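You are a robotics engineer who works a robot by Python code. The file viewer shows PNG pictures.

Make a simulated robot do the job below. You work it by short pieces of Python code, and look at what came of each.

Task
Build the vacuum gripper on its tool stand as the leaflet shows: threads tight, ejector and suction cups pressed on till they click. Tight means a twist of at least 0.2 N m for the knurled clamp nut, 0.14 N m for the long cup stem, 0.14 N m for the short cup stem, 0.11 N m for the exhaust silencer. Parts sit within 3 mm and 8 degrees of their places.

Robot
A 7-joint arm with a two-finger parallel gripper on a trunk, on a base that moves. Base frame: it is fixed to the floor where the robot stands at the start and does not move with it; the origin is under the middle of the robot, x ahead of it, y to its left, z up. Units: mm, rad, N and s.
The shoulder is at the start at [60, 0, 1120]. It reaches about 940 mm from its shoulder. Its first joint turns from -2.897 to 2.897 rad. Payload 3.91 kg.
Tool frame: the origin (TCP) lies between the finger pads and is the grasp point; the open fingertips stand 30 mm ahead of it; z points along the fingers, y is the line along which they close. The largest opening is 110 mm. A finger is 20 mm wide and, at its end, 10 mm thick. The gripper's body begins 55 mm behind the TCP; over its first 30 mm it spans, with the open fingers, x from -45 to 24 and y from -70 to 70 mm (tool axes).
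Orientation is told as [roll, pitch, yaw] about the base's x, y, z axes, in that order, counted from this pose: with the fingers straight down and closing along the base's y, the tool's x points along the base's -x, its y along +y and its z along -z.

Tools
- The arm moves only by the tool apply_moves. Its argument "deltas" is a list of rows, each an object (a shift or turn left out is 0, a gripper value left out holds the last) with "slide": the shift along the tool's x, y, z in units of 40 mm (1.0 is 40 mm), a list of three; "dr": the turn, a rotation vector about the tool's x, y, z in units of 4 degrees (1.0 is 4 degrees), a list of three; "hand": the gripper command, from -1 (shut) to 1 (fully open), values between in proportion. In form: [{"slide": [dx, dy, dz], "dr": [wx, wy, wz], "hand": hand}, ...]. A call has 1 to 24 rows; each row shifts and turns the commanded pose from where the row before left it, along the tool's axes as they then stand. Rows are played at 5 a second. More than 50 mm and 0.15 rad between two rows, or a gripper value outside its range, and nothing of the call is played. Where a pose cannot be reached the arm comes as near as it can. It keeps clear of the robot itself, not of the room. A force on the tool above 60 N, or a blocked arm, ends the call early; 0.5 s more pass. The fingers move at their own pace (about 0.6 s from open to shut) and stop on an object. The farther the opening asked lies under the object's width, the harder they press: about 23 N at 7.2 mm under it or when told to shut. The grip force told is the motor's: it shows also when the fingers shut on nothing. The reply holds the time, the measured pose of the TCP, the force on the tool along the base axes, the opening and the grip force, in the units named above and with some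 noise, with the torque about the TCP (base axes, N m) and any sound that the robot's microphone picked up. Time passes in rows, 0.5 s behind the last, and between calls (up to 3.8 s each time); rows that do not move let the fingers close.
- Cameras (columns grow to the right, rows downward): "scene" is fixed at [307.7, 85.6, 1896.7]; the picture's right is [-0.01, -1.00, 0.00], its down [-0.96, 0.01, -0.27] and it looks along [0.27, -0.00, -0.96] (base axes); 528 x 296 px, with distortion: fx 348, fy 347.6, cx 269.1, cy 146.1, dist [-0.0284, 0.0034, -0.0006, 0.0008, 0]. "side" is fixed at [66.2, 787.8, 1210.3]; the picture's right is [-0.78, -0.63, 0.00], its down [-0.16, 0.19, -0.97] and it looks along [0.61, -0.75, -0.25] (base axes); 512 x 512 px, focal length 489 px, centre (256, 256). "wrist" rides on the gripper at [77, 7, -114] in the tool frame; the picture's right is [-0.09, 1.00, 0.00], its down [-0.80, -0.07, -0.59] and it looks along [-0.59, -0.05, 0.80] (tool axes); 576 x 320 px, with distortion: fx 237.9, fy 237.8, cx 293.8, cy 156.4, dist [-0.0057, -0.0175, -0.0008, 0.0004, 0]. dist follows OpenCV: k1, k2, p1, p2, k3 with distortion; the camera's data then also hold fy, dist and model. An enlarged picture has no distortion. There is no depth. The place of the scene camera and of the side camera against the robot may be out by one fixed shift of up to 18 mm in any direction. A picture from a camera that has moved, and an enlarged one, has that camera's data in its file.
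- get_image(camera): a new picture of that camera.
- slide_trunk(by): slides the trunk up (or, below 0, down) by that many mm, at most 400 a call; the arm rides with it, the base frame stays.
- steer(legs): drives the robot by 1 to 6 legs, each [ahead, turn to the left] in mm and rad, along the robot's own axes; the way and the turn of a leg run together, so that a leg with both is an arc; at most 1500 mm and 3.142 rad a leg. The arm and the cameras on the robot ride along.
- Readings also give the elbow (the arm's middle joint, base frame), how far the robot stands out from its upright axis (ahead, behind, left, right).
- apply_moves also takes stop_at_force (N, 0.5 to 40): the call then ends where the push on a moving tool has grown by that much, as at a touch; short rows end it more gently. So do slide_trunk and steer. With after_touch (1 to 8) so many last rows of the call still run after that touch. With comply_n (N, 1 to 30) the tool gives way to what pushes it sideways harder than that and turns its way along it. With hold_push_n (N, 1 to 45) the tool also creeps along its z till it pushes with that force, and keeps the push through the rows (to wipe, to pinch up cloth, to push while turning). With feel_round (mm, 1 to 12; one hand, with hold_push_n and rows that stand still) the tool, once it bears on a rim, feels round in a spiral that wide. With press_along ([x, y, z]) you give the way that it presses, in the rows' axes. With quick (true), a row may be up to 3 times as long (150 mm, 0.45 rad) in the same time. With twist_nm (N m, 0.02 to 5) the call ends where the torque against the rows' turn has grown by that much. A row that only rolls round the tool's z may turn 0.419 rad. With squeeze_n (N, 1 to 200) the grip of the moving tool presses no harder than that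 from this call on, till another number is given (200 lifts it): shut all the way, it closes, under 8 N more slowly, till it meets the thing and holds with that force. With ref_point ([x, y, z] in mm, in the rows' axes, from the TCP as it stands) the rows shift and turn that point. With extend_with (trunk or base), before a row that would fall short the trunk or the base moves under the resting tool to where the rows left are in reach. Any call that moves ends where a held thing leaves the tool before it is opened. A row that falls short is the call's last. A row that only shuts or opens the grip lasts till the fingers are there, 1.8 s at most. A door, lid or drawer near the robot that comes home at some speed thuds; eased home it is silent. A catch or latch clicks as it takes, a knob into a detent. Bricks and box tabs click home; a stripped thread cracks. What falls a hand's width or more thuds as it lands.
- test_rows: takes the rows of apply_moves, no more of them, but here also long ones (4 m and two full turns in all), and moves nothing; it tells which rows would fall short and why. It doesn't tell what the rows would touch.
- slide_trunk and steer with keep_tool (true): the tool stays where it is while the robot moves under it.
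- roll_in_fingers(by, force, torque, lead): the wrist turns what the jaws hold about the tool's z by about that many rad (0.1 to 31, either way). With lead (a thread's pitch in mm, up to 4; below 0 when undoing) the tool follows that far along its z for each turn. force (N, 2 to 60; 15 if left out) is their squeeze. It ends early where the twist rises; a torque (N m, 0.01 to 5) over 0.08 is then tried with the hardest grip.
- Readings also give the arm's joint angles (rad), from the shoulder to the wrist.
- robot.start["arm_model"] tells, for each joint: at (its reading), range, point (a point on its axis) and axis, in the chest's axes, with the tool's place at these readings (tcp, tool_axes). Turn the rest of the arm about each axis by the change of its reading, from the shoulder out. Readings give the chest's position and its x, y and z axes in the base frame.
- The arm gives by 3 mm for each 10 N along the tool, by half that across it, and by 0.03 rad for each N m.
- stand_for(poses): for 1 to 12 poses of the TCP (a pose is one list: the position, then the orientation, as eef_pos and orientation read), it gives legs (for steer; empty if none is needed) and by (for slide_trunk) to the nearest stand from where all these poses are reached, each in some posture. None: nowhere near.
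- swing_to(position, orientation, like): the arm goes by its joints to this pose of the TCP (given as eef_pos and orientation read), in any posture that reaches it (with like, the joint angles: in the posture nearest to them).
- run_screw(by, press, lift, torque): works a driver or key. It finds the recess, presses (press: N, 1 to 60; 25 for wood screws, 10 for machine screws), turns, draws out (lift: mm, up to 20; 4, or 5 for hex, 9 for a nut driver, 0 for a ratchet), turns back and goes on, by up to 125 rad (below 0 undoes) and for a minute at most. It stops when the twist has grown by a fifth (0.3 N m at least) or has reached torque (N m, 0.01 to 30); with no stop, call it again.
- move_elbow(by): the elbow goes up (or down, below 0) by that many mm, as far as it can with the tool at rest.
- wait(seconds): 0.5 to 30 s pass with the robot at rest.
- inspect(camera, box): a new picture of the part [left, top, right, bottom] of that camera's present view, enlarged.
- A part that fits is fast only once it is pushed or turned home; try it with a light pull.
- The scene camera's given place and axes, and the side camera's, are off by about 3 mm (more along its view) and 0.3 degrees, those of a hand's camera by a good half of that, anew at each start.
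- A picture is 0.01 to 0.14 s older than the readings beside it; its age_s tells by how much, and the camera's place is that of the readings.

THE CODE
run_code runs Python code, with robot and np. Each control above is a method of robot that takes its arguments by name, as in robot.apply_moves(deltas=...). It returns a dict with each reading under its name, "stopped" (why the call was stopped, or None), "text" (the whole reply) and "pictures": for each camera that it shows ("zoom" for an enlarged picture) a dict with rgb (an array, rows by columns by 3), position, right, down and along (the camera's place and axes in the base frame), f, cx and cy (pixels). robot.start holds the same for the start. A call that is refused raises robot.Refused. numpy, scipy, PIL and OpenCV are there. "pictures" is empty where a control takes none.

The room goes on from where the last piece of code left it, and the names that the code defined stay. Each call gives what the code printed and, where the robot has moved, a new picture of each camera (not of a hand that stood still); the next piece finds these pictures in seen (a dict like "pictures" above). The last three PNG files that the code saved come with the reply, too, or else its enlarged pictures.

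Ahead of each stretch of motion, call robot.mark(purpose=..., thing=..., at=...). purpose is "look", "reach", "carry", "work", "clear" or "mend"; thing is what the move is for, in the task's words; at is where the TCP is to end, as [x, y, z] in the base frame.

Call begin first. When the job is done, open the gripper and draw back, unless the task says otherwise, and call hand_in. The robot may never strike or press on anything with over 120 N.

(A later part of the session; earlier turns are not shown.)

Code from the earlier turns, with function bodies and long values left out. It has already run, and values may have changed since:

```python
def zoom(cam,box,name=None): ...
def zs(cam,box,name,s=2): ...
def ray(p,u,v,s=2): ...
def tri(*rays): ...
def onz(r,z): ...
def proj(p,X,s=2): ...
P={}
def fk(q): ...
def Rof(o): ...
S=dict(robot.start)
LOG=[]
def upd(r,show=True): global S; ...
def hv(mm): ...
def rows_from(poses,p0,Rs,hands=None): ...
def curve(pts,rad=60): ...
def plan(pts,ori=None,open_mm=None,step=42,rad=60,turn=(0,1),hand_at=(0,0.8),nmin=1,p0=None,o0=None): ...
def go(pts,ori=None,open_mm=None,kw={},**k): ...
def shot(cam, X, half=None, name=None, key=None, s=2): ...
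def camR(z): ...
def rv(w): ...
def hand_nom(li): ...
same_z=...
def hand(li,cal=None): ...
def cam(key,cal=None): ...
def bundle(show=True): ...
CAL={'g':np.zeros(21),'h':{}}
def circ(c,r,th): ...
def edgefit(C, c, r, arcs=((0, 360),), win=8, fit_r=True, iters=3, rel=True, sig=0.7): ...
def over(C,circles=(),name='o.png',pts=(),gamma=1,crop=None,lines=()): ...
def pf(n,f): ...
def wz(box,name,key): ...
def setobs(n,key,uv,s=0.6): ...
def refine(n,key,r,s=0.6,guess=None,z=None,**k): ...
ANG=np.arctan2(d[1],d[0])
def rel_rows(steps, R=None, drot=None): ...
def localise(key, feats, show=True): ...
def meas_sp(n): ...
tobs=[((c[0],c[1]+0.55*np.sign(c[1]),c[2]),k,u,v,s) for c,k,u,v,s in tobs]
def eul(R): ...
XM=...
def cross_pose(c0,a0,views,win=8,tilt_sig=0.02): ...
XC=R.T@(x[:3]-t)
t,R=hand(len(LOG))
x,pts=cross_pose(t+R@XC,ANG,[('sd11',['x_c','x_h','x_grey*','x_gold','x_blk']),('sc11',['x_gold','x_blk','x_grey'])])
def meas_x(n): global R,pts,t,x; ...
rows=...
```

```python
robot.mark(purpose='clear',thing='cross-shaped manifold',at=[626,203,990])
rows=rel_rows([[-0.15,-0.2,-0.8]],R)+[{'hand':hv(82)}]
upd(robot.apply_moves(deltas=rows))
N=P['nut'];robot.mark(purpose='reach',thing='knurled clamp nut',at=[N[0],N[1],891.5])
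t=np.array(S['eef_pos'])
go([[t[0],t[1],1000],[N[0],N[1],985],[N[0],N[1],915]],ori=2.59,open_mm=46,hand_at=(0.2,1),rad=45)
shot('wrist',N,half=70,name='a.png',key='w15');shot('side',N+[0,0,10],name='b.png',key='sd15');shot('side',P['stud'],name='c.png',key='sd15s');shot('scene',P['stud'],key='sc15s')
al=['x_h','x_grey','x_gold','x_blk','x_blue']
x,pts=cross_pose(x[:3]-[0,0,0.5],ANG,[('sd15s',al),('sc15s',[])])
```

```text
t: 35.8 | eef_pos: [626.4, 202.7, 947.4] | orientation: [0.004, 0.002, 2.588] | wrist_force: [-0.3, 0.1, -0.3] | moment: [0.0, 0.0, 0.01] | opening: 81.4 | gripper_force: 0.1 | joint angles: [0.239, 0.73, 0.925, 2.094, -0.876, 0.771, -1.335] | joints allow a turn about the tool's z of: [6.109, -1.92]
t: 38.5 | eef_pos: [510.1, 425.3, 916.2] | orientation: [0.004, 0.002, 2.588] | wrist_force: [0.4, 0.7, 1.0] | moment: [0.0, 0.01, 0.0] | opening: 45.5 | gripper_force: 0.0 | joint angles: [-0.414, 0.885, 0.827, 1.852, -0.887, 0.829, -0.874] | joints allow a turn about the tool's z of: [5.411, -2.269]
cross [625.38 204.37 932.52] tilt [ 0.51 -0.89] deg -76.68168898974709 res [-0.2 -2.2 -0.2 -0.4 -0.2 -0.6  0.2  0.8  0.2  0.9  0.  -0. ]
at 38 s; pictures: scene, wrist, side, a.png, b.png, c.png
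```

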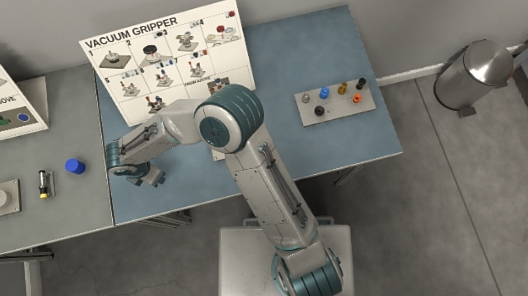

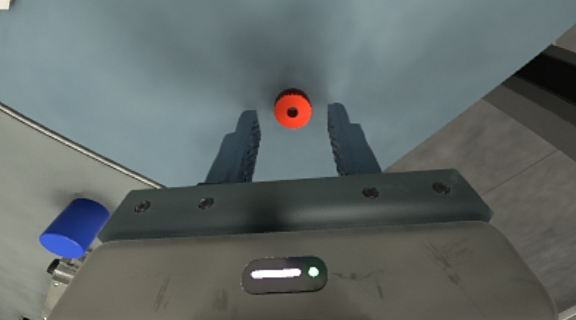

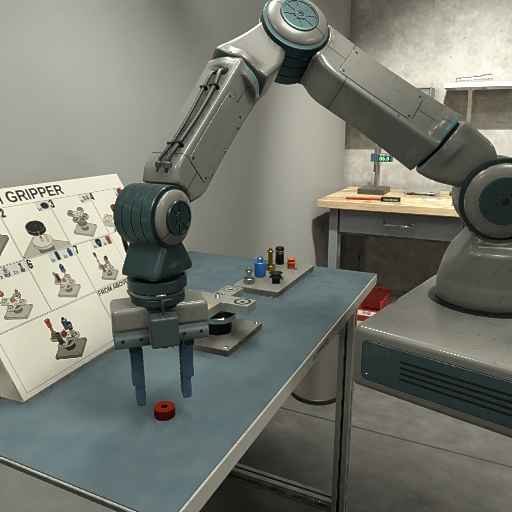

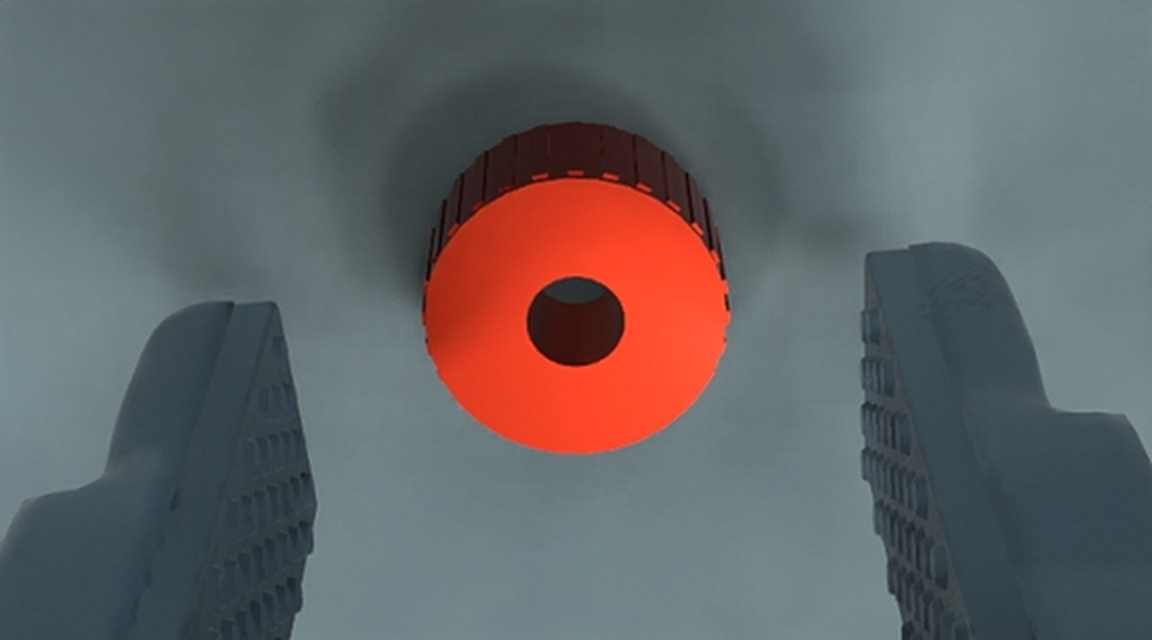

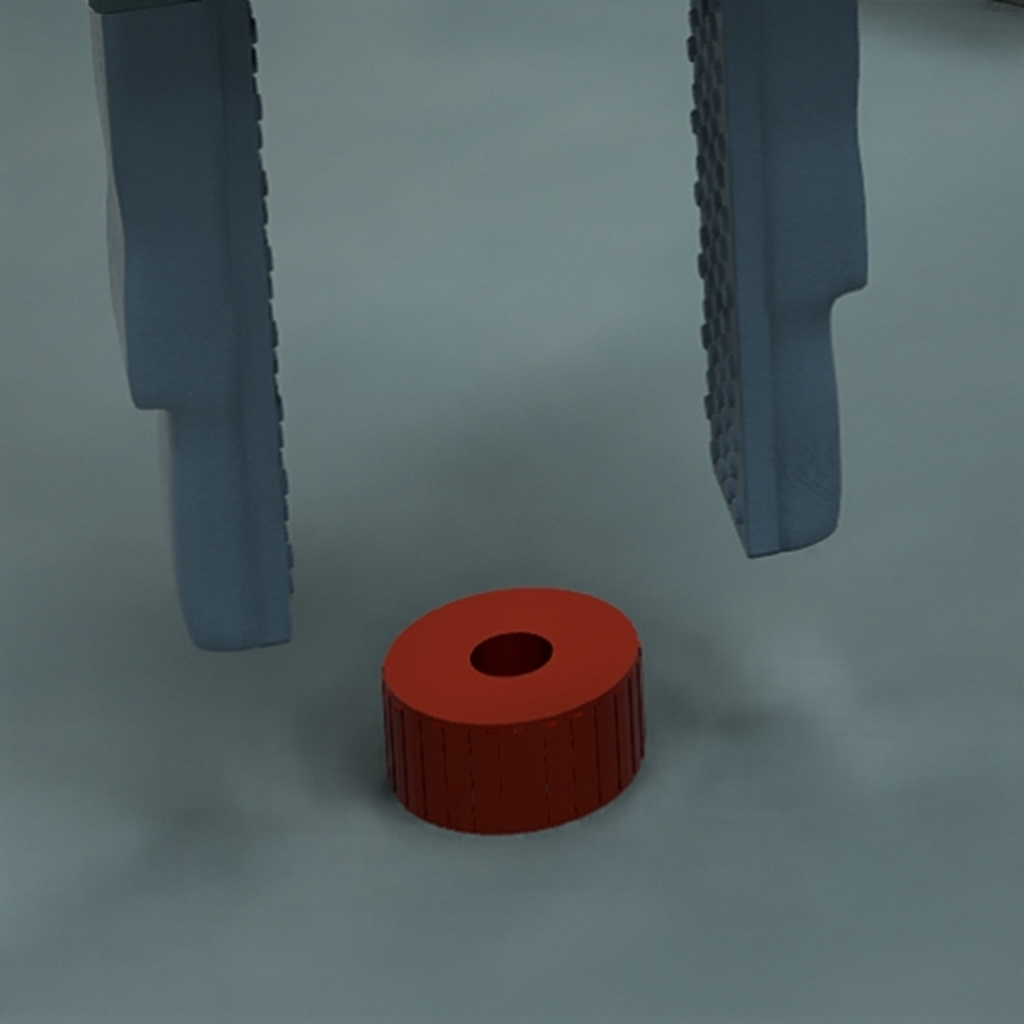

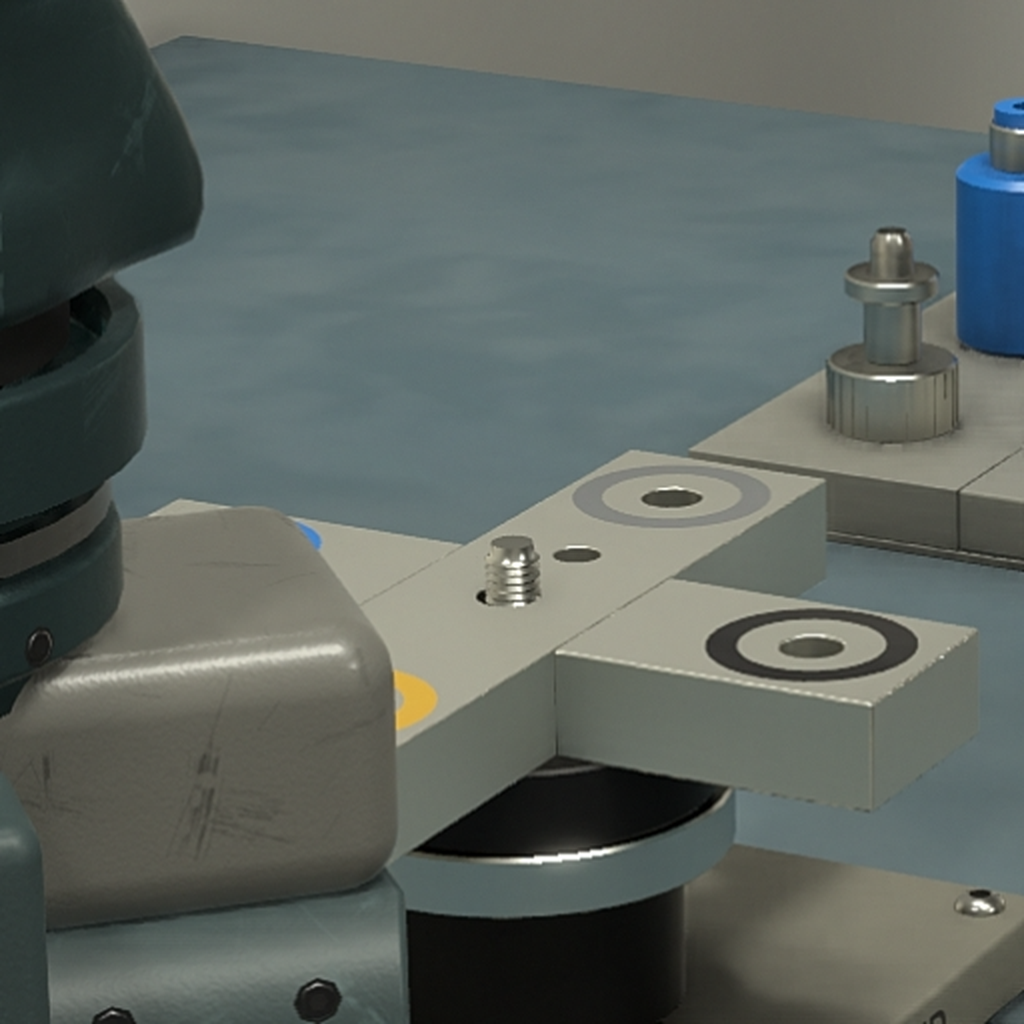

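```python
refine('nut','w15',4.25,guess=(576,321),win=5,s=1)
tobs+=[((-10,-23.3,30),'sd15',291,641,4),((-10,23.3,30),'sd15',749,557,4),((10,23.3,30),'sd15',713,464,4),
((10,-23.3,30),'w15',275,301,4),((-10,-23.3,30),'w15',317,510,5),((10,23.3,30),'w15',866,251,4),((-10,23.3,30),'w15',864,468,6)]
bundle()
t,R=hand(len(LOG));print(t,P['nut'],R.T@(P['nut']-t),eul(R)*1000,P['c_nl_b'],P['fl'],P['stud'])
f=edgefit(cam('sd15'),P['nut'],13,arcs=((-60,60),(120,240)));pf('rim',f)
for h in (12,13,14): print(h,proj(cam('sd15'),circ(P['nut']-[0,0,h],13.1,np.linspace(0,6.3,100)))[:,1].max())
```

```text
nut w15 [509.01 425.93 871.99] r 4.31 uv [575.77 322.41] med 0.01 120
cost 39.650498966281035 g [[3.93, -3.74, 4.44], [0.58, 1.3, 0.08], [4.98, 0.1, -3.67], [-0.04, -1.87, 0.52], [2.32, 1.6, 1.03], [-1.27, -0.28, -0.37], [-4.04, 0.39, -0.41]]
{0: array([ 0.01,  0.33,  0.09,  0.92, -0.1 , -0.75]), 1: array([-0.15, -0.06, -0.09, -0.17,  0.75,  0.07]), 2: array([-0.56,  0.29, -0.33,  0.46, -0.01,  0.97]), 4: array([ 0.03, -0.31,  0.33,  0.11, -0.59, -0.38]), 5: array([ 0.35, -0.49,  0.2 , -0.32,  0.47, -0.19]), 8: array([-0.28, -0.44, -0.26, -0.11,  0.03,  0.34]), 10: array([ 0.4 ,  1.14,  0.81,  0.35,  0.06, -0.25]), 17: array([ 0.15, -0.17, -0.75, -0.09, -0.05, -0.07])}
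[('pin', 'w0', [-0.2, 4.9]), ((10, np.float64(55.55), 30), 'w_h0', [-2.9, -1.1]), ((-10, np.float64(55.55), 30), 'w_h0', [-2.1, 3.3]), ((-10, np.float64(-40.55), 30), 'w2_f', [3.1, 2.0]), ((-10, np.float64(-42.349999999999994), 30), 'sd9', [-3.4, -2.1]), ((10, np.float64(42.349999999999994), 30), 'sd9', [3.3, 0.2]), ((-10, -23.3, 30), 'sd15', [4.4, -2.0]), ((-10, 23.3, 30), 'sd15', [-2.6, 0.3]), ((10, 23.3, 30), 'sd15', [-2.5, -0.3]), ((10, -23.3, 30), 'w15', [4.4, -1.6]), ((-10, -23.3, 30), 'w15', [3.8, 2.0]), ((10, 23.3, 30), 'w15', [-3.8, 0.2])]
[509.75 425.09 914.99] [509.77 425.25 872.64] [-0.11 -0.33 42.35] [   4.22    1.   2587.26] [557.37 252.62 859.58] [625.57 202.83 904.21] [625.56 202.81 940.29]
rim [509.67 425.32 872.64] r 13.14 uv [511.7  655.05] med 0.23 80
12 826.2480132680107
13 834.7245951173879
14 843.1941929396621
at 38 s; pictures: none, as the robot has not moved
```

```python
tgt=np.r_[P['nut'][:2],P['nut'][2]+19.2]
rows=plan([tgt],ori=2.59,step=10,p0=t,o0=eul(R))+[{'hand':-1}]
r=upd(robot.apply_moves(deltas=rows))
shot('wrist',N,half=60,name='a.png',key='w16');shot('side',N+[0,0,10],name='b.png',key='sd16')
t,R=hand(len(LOG));f=edgefit(cam('w16'),P['nut'],4.3,win=16);pf('hole',f);g=edgefit(cam('w16'),f['c'],13.1,arcs=((120,240),(-60,60)));pf('rim',g);print(t,R.T@(f['c']-t))
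g=edgefit(cam('w15'),P['nut'],13.1,arcs=((120,240),(-60,60)));pf('rim15',g)
```

```text
t: 40.3 | eef_pos: [510.7, 425.2, 891.1] | orientation: [-0.002, -0.003, 2.594] | wrist_force: [0.6, -0.8, -0.1] | moment: [0.02, -0.03, 0.02] | opening: 23.6 | gripper_force: 22.7 | joint angles: [-0.436, 0.922, 0.789, 1.85, -0.927, 0.782, -0.853] | joints allow a turn about the tool's z of: [5.411, -2.269]
hole [510.06 425.59 872.64] r 4.32 uv [569.45 322.11] med 0.21 120
rim [510.08 425.58 872.64] r 13.18 uv [569.44 321.82] med 0.29 79
[509.98 425.46 891.56] [ 0.08 -0.08 18.92]
rim15 [509.76 425.22 872.64] r 13.19 uv [576.12 322.19] med 0.24 80
at 40 s; pictures: scene, wrist, side, a.png, b.png
```

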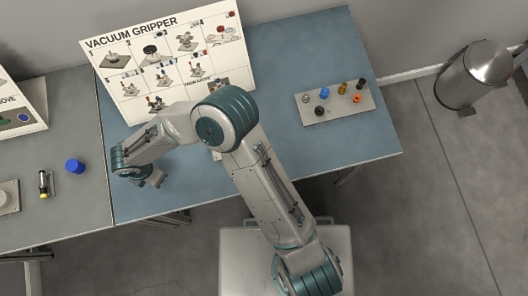

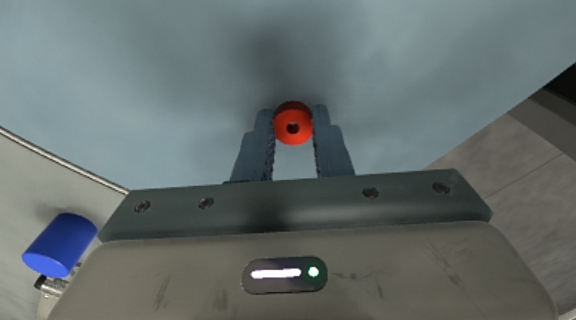

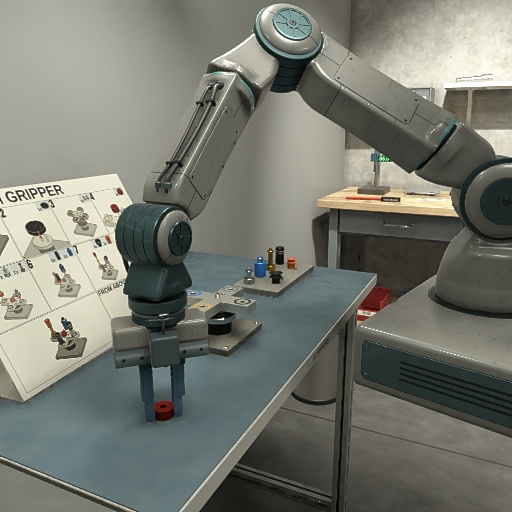

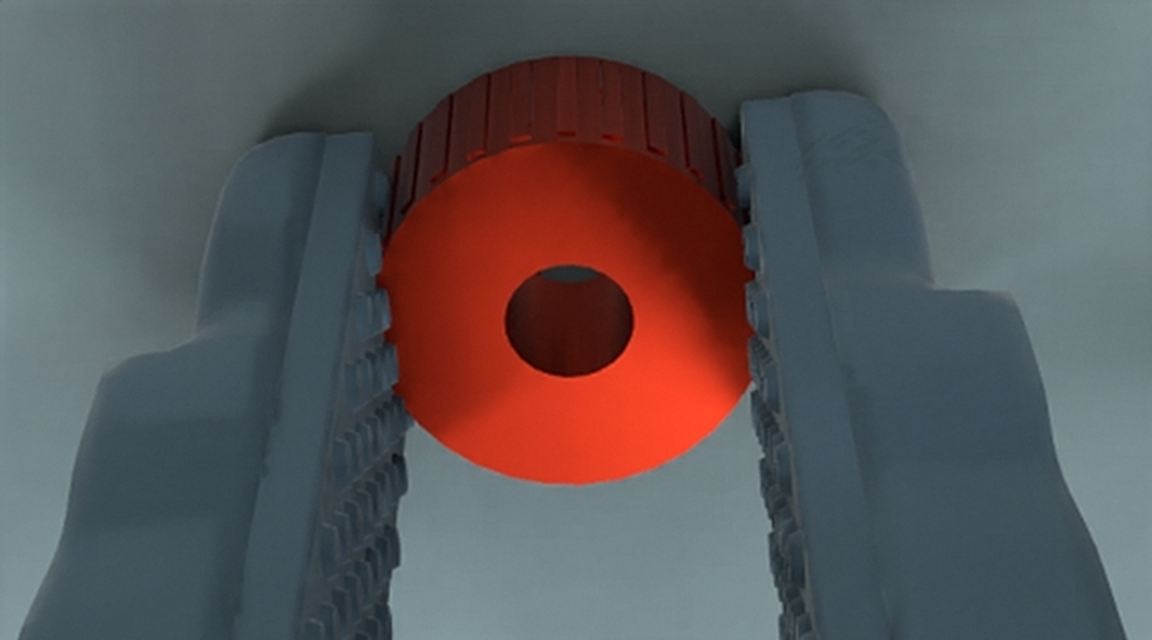

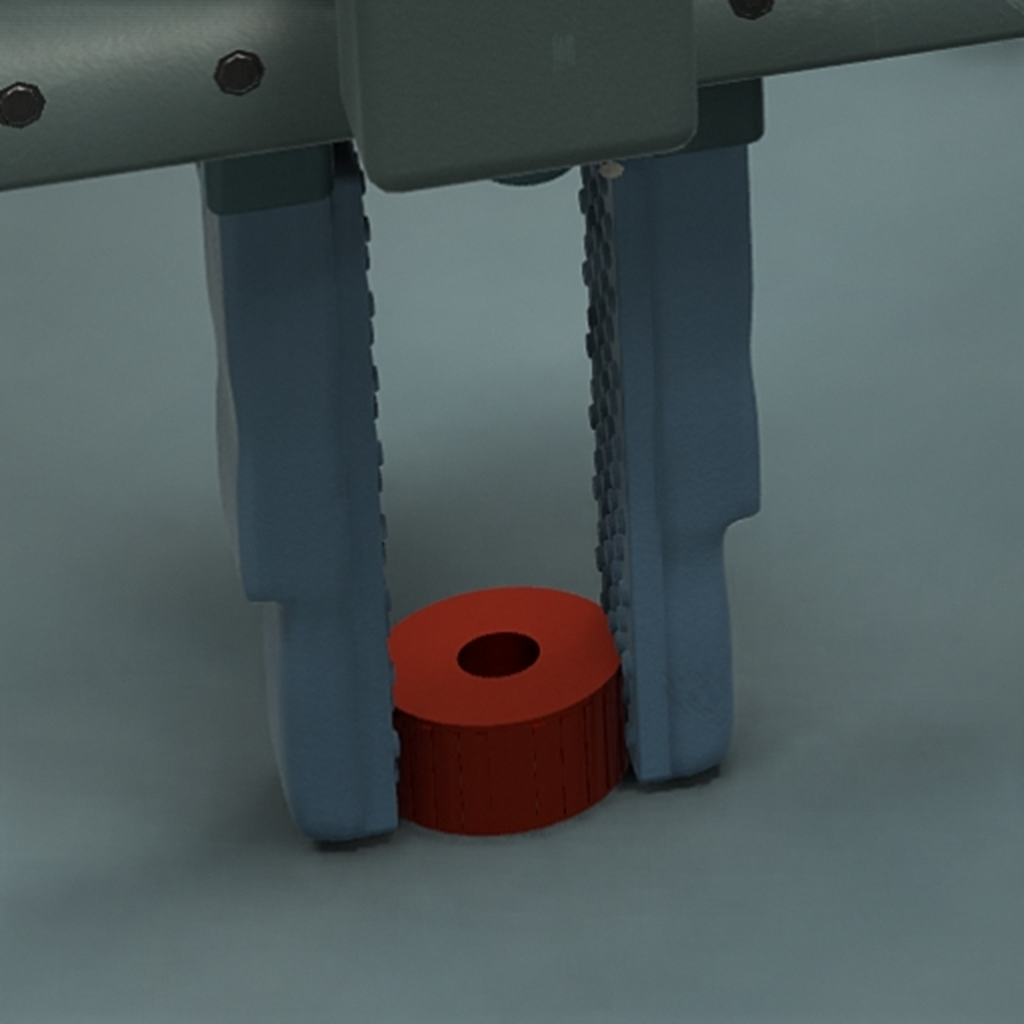

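```python
NC=R.T@(f['c']-t)
def down_rows(ds,R=None): return [{'slide':[0,0,d/40]} for d in ds]
tgt=P['stud']+[0,0,13+3+6]-Rof([0,0,2.59])@NC
robot.mark(purpose='carry',thing='knurled clamp nut',at=[625.6,202.8,971])
rows=plan([[t[0]+3,t[1]-6,1000],[tgt[0],tgt[1],1003],tgt],ori=2.59,p0=t,o0=eul(R),step=38)+down_rows([2.5,2,1.5])
r=upd(robot.apply_moves(deltas=rows))
def meas_n(n,save=True):
    global t,R
    t0=np.array(S['eef_pos'])
    wz([190,50,400,167],'a.png','w%d'%n);shot('side',P['stud'],name='b.png',key='sd%d'%n);shot('scene',P['stud']+[0,0,10],name='c.png',key='sc%d'%n)
    t,R=hand(len(LOG));print(t,eul(R)*1000)
meas_n(17)
```

```text
t: 43.8 | eef_pos: [625.3, 204.9, 976.2] | orientation: [0.002, -0.001, 2.593] | wrist_force: [-0.2, -0.2, -0.6] | moment: [0.0, -0.01, 0.03] | opening: 23.6 | gripper_force: 22.9 | joint angles: [0.284, 0.684, 0.988, 2.084, -0.808, 0.82, -1.389] | joints allow a turn about the tool's z of: [6.109, -1.92]
[625.16 204.65 976.32] [   2.34   -0.92 2593.28]
at 44 s; pictures: scene, wrist, side, a.png, b.png, c.png
```

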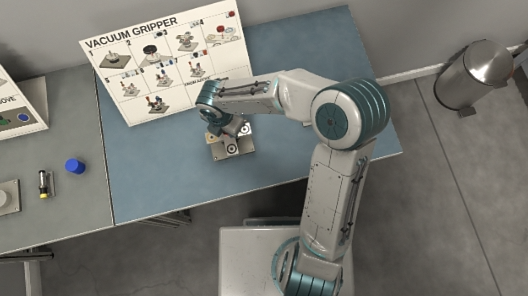

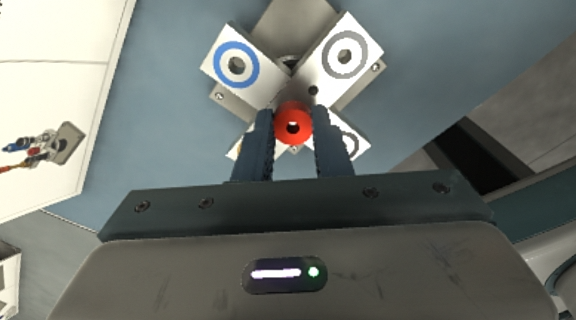

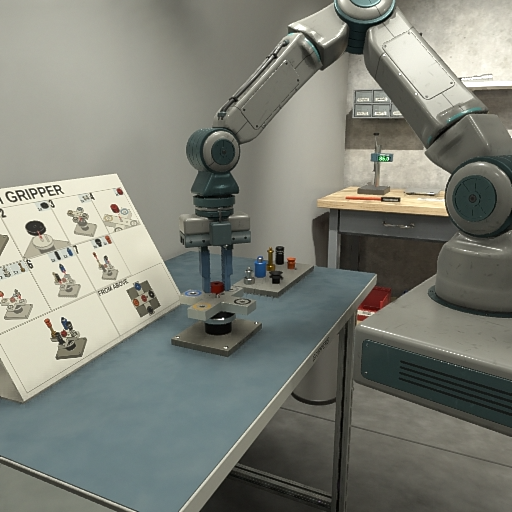

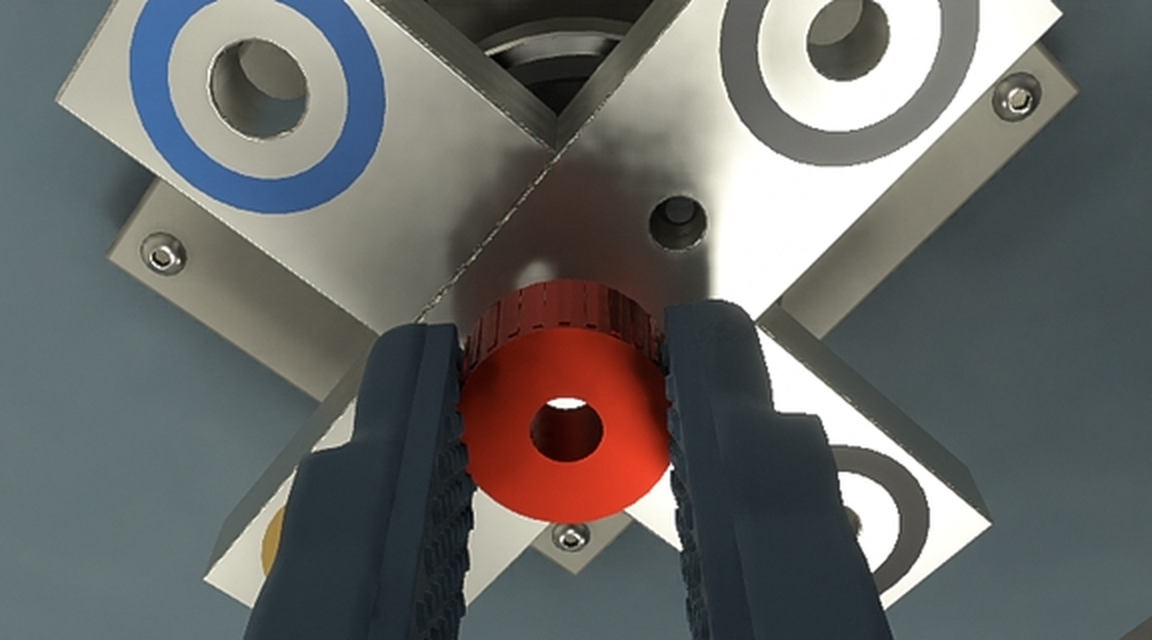

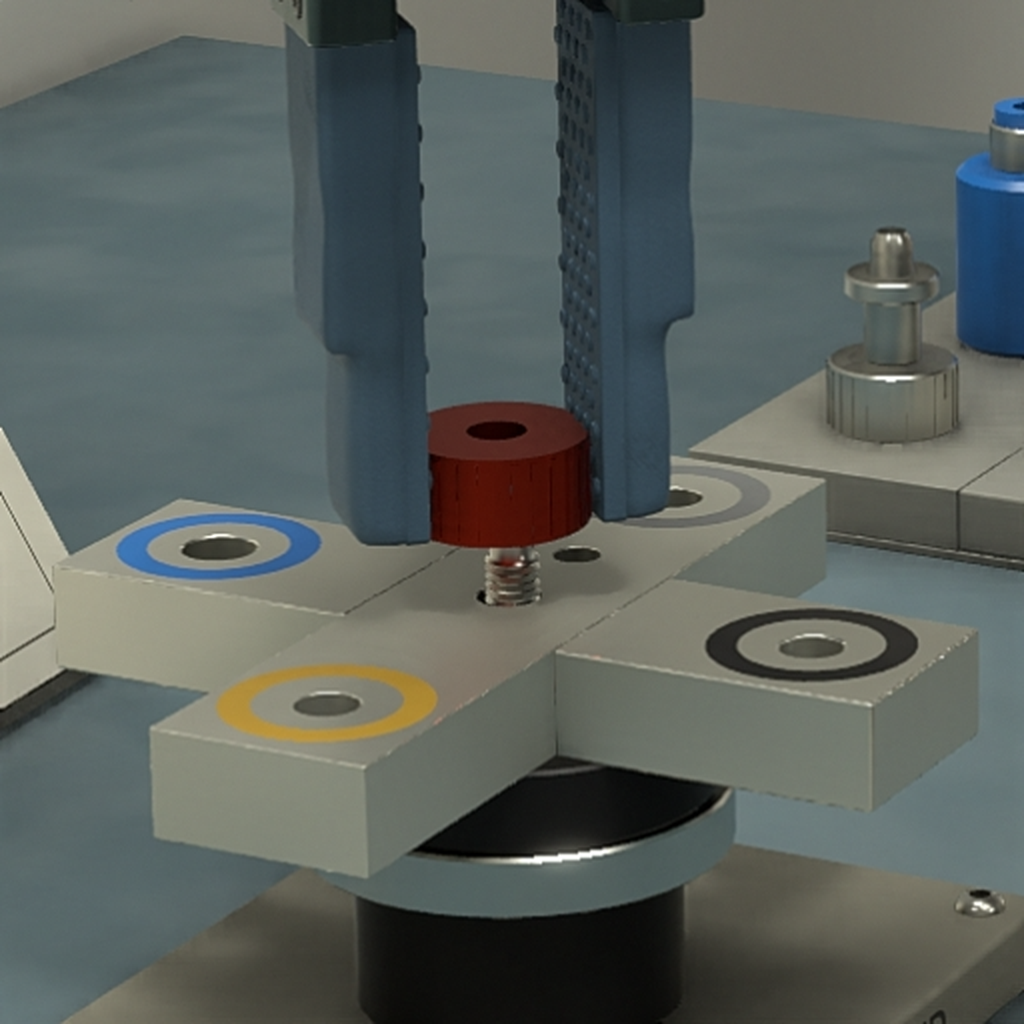

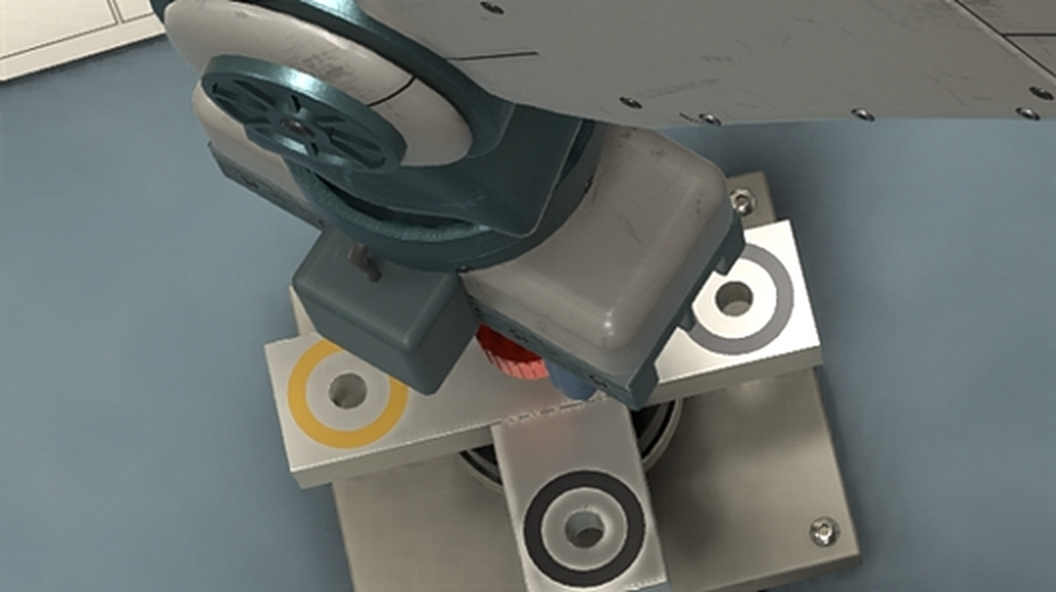

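```python
wz([190,5,400,122],None,'w17b')
x,pts=cross_pose([626.1,203.4,932.2],ANG,[('sd17',['x_h','x_gold','x_blk','x_blue']),('sd15s',['x_grey']),('sc17',['x_gold','x_blk','x_grey'])])
for n in['h','grey','gold','blk','blue']: P['m_'+n]=pts['x_'+n]
for n,keys in {'grey':['sd15s','sc17','w17b'],'gold':['sd17','sc17'],'blk':['sd17','sc17'],'blue':['sd17','w17b'],'h':['sd17','w17']}.items():
    for key in keys: refine('m_'+n,key,XM['x_'+n][1],win=14 if key[0]=='w' else 4,s=1.2 if n=='h' else 0.6)
setobs('c_nr','w17',(1079,92),2.5);setobs('c_fl','w17',(107,255),2.5);setobs('c_nl','w17',(576,574),2.5)
P['n17']=t+R@NC;refine('n17','w17',4.3,guess=(566,429));refine('n17','sd17',4.3,guess=(496,430),win=4)
same_z.append(['m_h','m_grey','m_gold','m_blk','m_blue'])
bundle(False)
t,R=hand(len(LOG));print(CAL['g'],t,eul(R)*1000,R.T@(P['n17']-t));print(P['n17']-P['stud'],P['stud'],[(n,P['m_'+n]) for n in['h','grey','gold','blk','blue']])
```

```text
cross [625.98 203.38 932.53] tilt [-0.21  0.77] deg -76.69563600008415 res [-0.2 -2.   0.1 -0.1 -0.7  0.1  0.5  0.1 -0.2  0.2  0.8  0.3 -0.   0.3 -0.4 -0.1 -0.   0. ]
m_grey sd15s [637.27 155.7  932.53] r 14.91 uv [671.76 496.09] med 0.24 120
m_grey sc17 [637.25 155.72 932.53] r 14.87 uv [734.21 298.2 ] med 0.23 99
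m_grey w17b [636.05 155.71 932.53] r 14.96 uv [847.59 287.02] med 0.22 120
m_gold sd17 [614.7  251.04 932.53] r 14.84 uv [327.17 702.56] med 0.25 120
m_gold sc17 [614.76 251.12 932.53] r 14.85 uv [347.95 390.58] med 0.01 96
m_blk sd17 [578.32 192.08 932.57] r 14.82 uv [811.87 644.57] med 0.24 120
m_blk sc17 [578.38 192.11 932.57] r 14.84 uv [584.45 528.79] med 0.02 120
m_blue sd17 [673.66 214.65 932.49] r 14.85 uv [218.9 546. ] med 0.24 118
m_blue w17b [672.58 214.95 932.49] r 14.99 uv [260.8  338.57] med 0.20 120
m_h sd17 [629.84 184.71 932.53] r 3.34 uv [576.97 555.38] med 0.24 120
m_h w17 [629.47 183.89 932.53] r 3.53 uv [677.91 223.17] med 0.38 120
n17 w17 [625.25 204.63 957.4 ] r 4.31 uv [566.57 430.76] med 0.23 118
n17 sd17 [626.27 204.69 957.4 ] r 4.21 uv [496.75 430.63] med 0.22 120
[ 3.33 -3.86  4.35  0.33  1.42 -0.22  4.93 -0.67 -3.51  0.13 -2.01  0.82  2.53  1.45  1.36 -1.19 -0.29 -0.38 -4.    0.14 -0.69] [625.9  204.68 976.06] [   2.28   -0.98 2593.73] [ 0.35 -0.07 18.55]
[ 0.82  1.74 17.09] [625.38 202.78 940.41] [('h', array([630.35, 183.91, 932.61])), ('grey', array([637.01, 155.74, 932.71])), ('gold', array([614.5 , 251.03, 932.69])), ('blk', array([578.15, 192.04, 932.7 ])), ('blue', array([673.37, 214.8 , 932.71]))]
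at 44 s; pictures: 129_zoom.png
```

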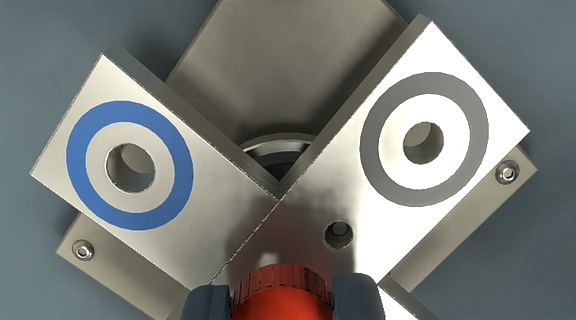

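```python
rows=rel_rows([[-0.75,-1.55,-0.5],[0,0,-1.5],[0,0,-1.5],[0,0,-1.0]],R)
r=upd(robot.apply_moves(deltas=rows,stop_at_force=6))
def loc_cross(key,names=('grey','blue')):
    C=cam(key);fs=[]
    for n in names:
        f=edgefit(C,P['m_'+n],14.87,win=16,fit_r=False,iters=4);fs.append((P['m_'+n],f['uv'],0.6))
        if f['med']>0.6 or f['n']<30: print('poor ring',n,f['med'],f['n'])
    localise(key,fs)
def meas_n(n):
    global t,R
    wz([180,10,440,154],'a.png','w%d'%n);shot('side',P['stud'],name='b.png',key='sd%d'%n)
    loc_cross('w%d'%n);t,R=hand(len(LOG));c0=t+R@NC
    C=cam('w%d'%n);D=cam('sd%d'%n)
    a=edgefit(C,c0,4.3);b=edgefit(D,c0,4.25,win=7,fit_r=False)
    X,e=tri(ray(C,*a['uv']),ray(D,*b['uv']));print(t,eul(R)*1000,'in hand',R.T@(X-t),'off',X-P['stud'],e)
meas_n(18)
```

```text
t: 44.8 | eef_pos: [624.1, 202.7, 970.7] | orientation: [0.002, -0.001, 2.593] | wrist_force: [-0.5, 0.8, 0.6] | moment: [0.01, 0.02, 0.0] | opening: 23.6 | gripper_force: 23.5 | joint angles: [0.283, 0.688, 0.979, 2.094, -0.819, 0.806, -1.382] | joints allow a turn about the tool's z of: [6.109, -1.92]
hand corr [-0.15 -0.42  0.74  0.06 -0.11  0.48] [ 0.28 -0.59 -0.21  0.66]
[624.33 202.27 971.78] [   1.89   -1.07 2592.28] in hand [ 0.28 -0.03 18.56] off [-0.83 -0.66 12.81] [0.05, 0.05]
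at 45 s; pictures: scene, wrist, side, a.png, b.png
```

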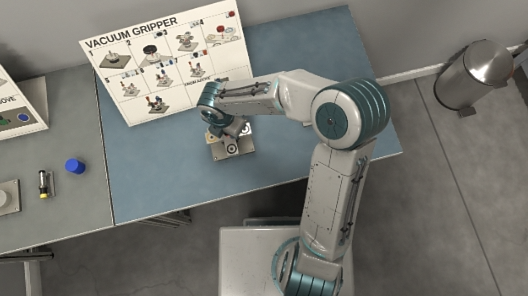

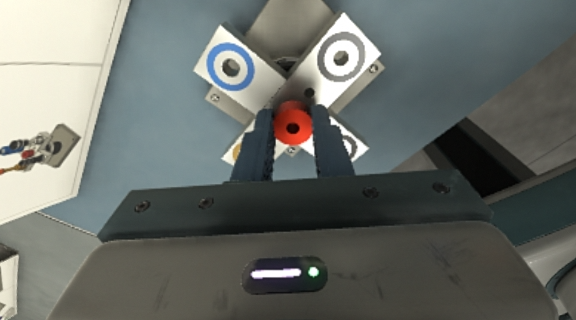

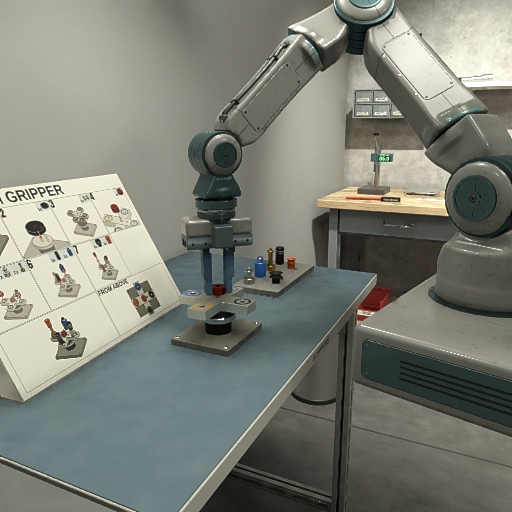

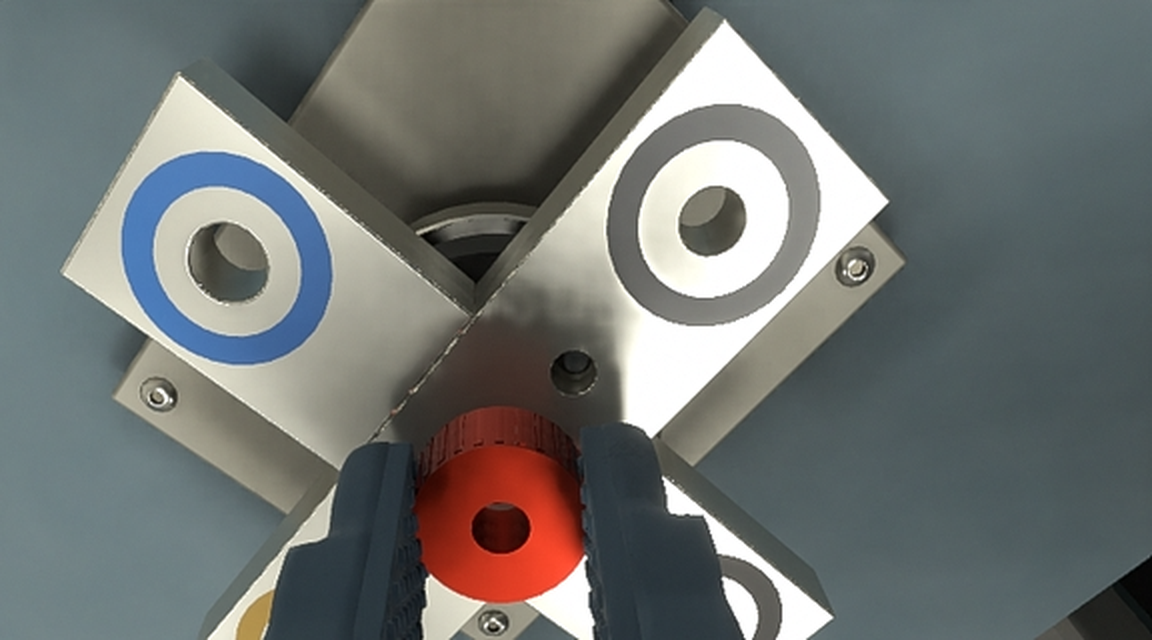

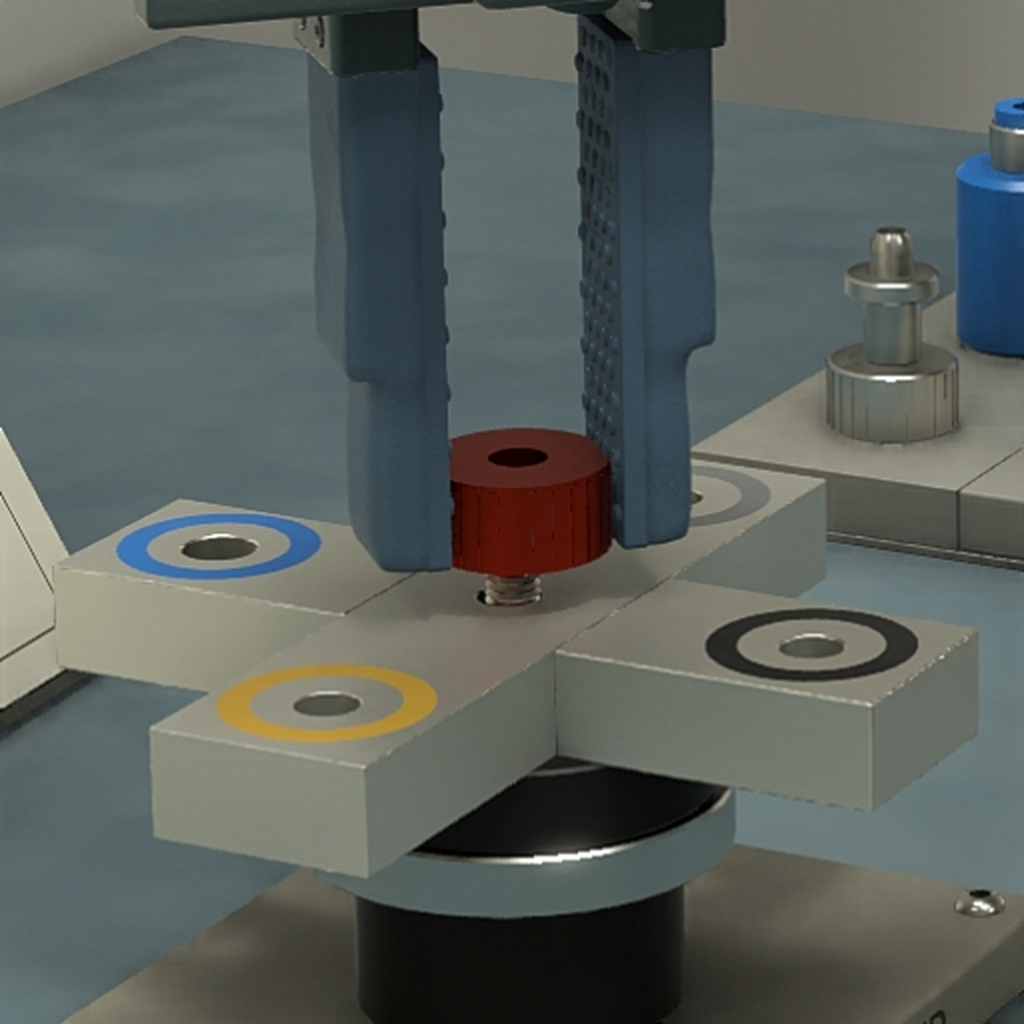

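```python
robot.mark(purpose='work',thing='knurled clamp nut',at=[625.4,202.8,964])
rows=rel_rows([[0.35,0.25,0]],R)+[{}]*3
r=upd(robot.apply_moves(deltas=rows,hold_push_n=5))
meas_n(19)
```

```text
t: 45.8 | eef_pos: [626.0, 203.2, 968.1] | orientation: [0.0, -0.001, 2.593] | wrist_force: [-1.0, 1.7, 7.3] | mean force: [0.88, 0.7, 1.47] | moment: [0.04, 0.03, -0.02] | opening: 23.6 | gripper_force: 22.8 | joint angles: [0.278, 0.695, 0.972, 2.093, -0.826, 0.801, -1.377] | joints allow a turn about the tool's z of: [6.109, -1.92]
hand corr [-0.63  0.15  0.26  0.12 -0.05  0.52] [ 0.01 -0.56  0.04  0.68]
[624.88 203.06 969.15] [   0.54   -2.33 2592.79] in hand [ 0.45 -0.06 18.67] off [-0.12  0.11 10.06] [0.02, 0.02]
at 46 s; pictures: scene, wrist, side, a.png, b.png
```

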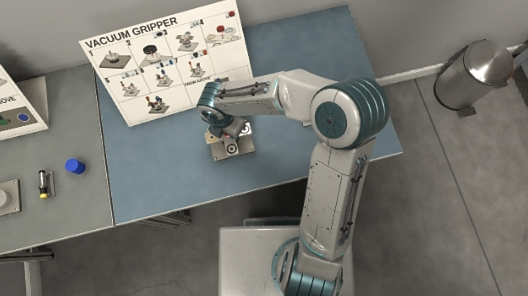

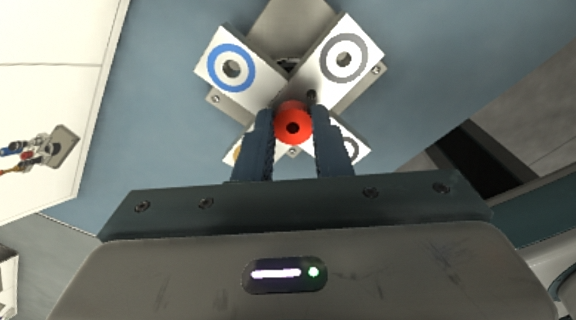

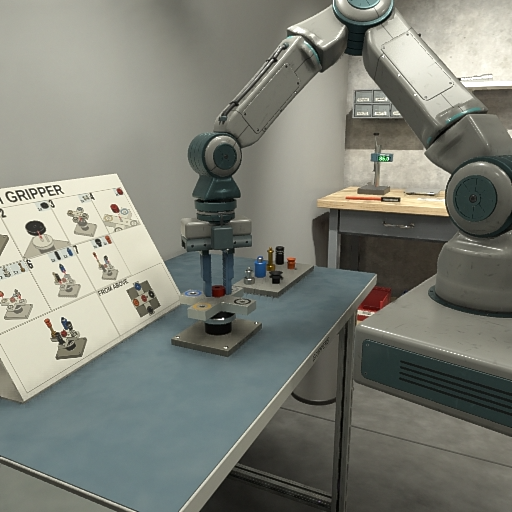

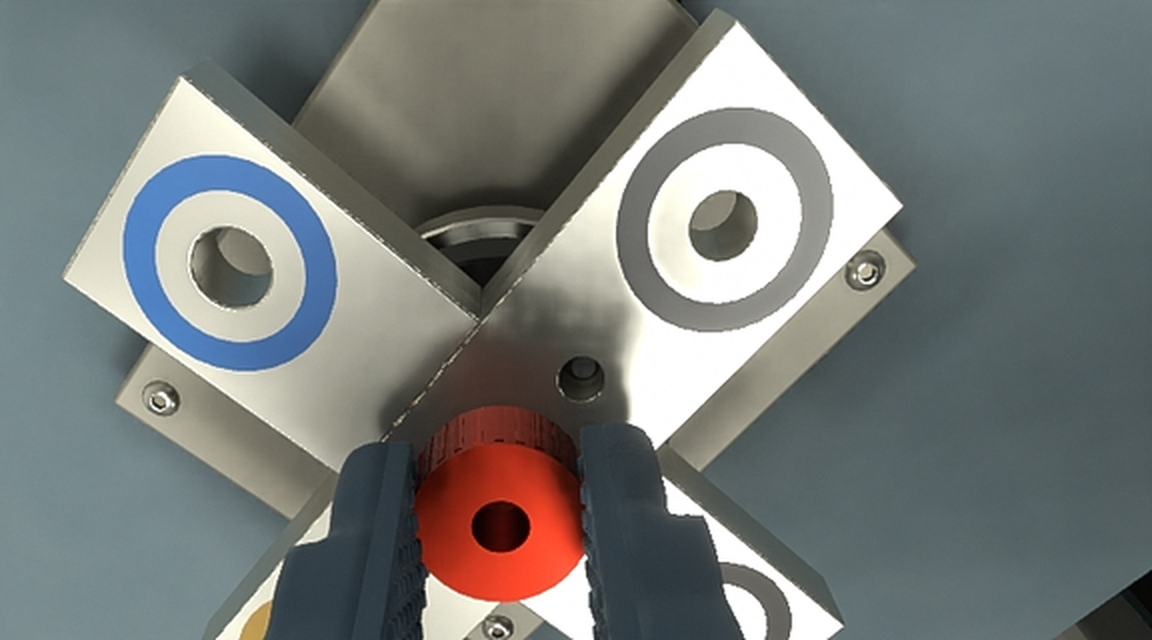

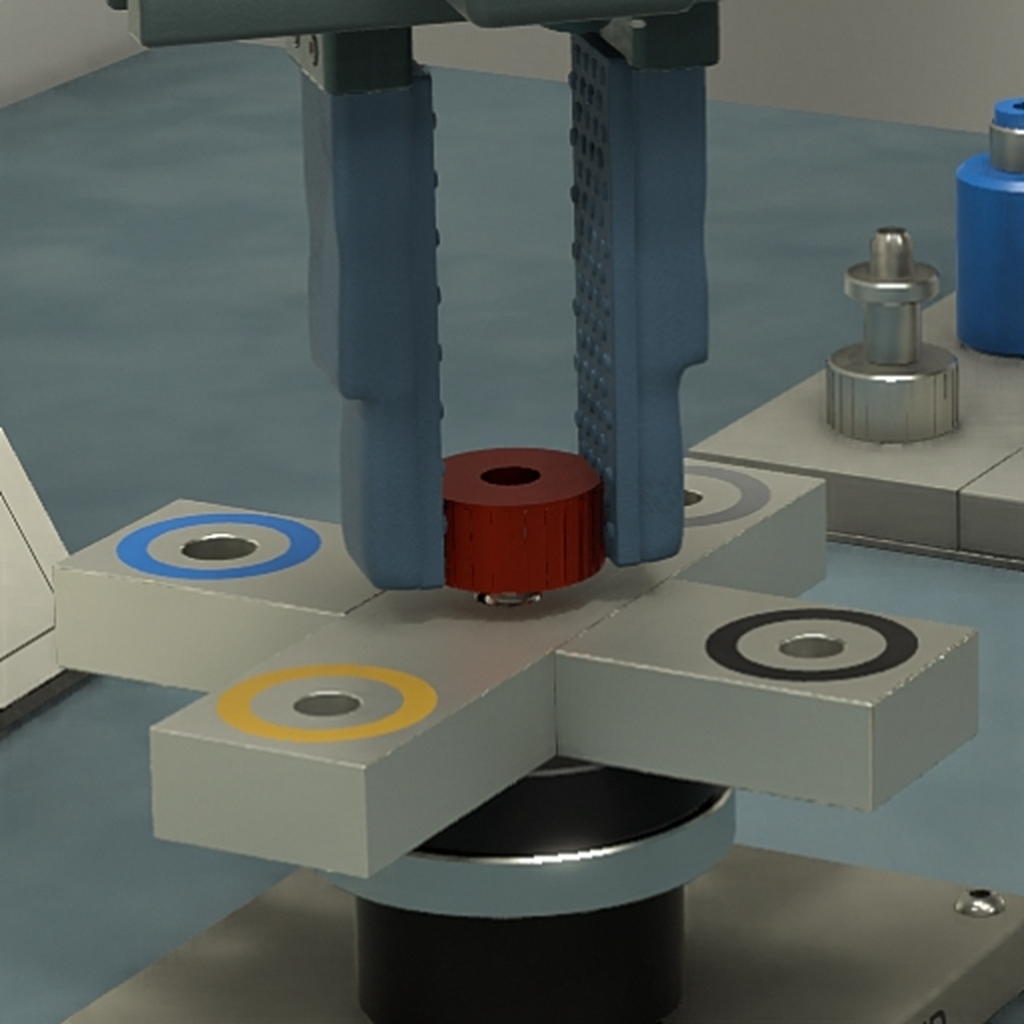

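```python
def turn_rows(a,step=0.41):
    n=int(np.ceil(abs(a)/step));return [{'dr':[0,0,a/n/np.radians(4)]} for _ in range(n)]
r=upd(robot.apply_moves(deltas=turn_rows(3.68),hold_push_n=5,twist_nm=0.15))
t,R=hand(len(LOG)) if False else (t,R)
wz([140,0,440,167],'a.png','w20');shot('side',P['stud'],name='b.png',key='sd20')
def nut_side(key,z0):
    D=cam(key);b=edgefit(D,np.r_[P['stud'][:2],z0],4.25,win=7,fit_r=False)
    X,e=tri(ray(D,*b['uv']),(P['stud'],np.array([0,0,1.])));print('nut top',X[2],e,b['med']);return X[2]
nut_side('sd20',949.5)
```

```text
t: 48.4 | eef_pos: [626.1, 203.1, 967.6] | orientation: [0.004, -0.006, -1.09] | wrist_force: [2.2, 0.4, 2.0] | moment: [0.05, -0.01, 0.03] | opening: 23.6 | gripper_force: 23.3 | joint angles: [-0.475, 0.461, 0.019, 2.094, -0.024, 0.583, 1.602] | joints allow a turn about the tool's z of: [2.443, -5.585]
nut top 949.6908397980858 [0.01, 0.01] 0.26088397886370995
at 48 s; pictures: scene, wrist, side, a.png, b.png
```

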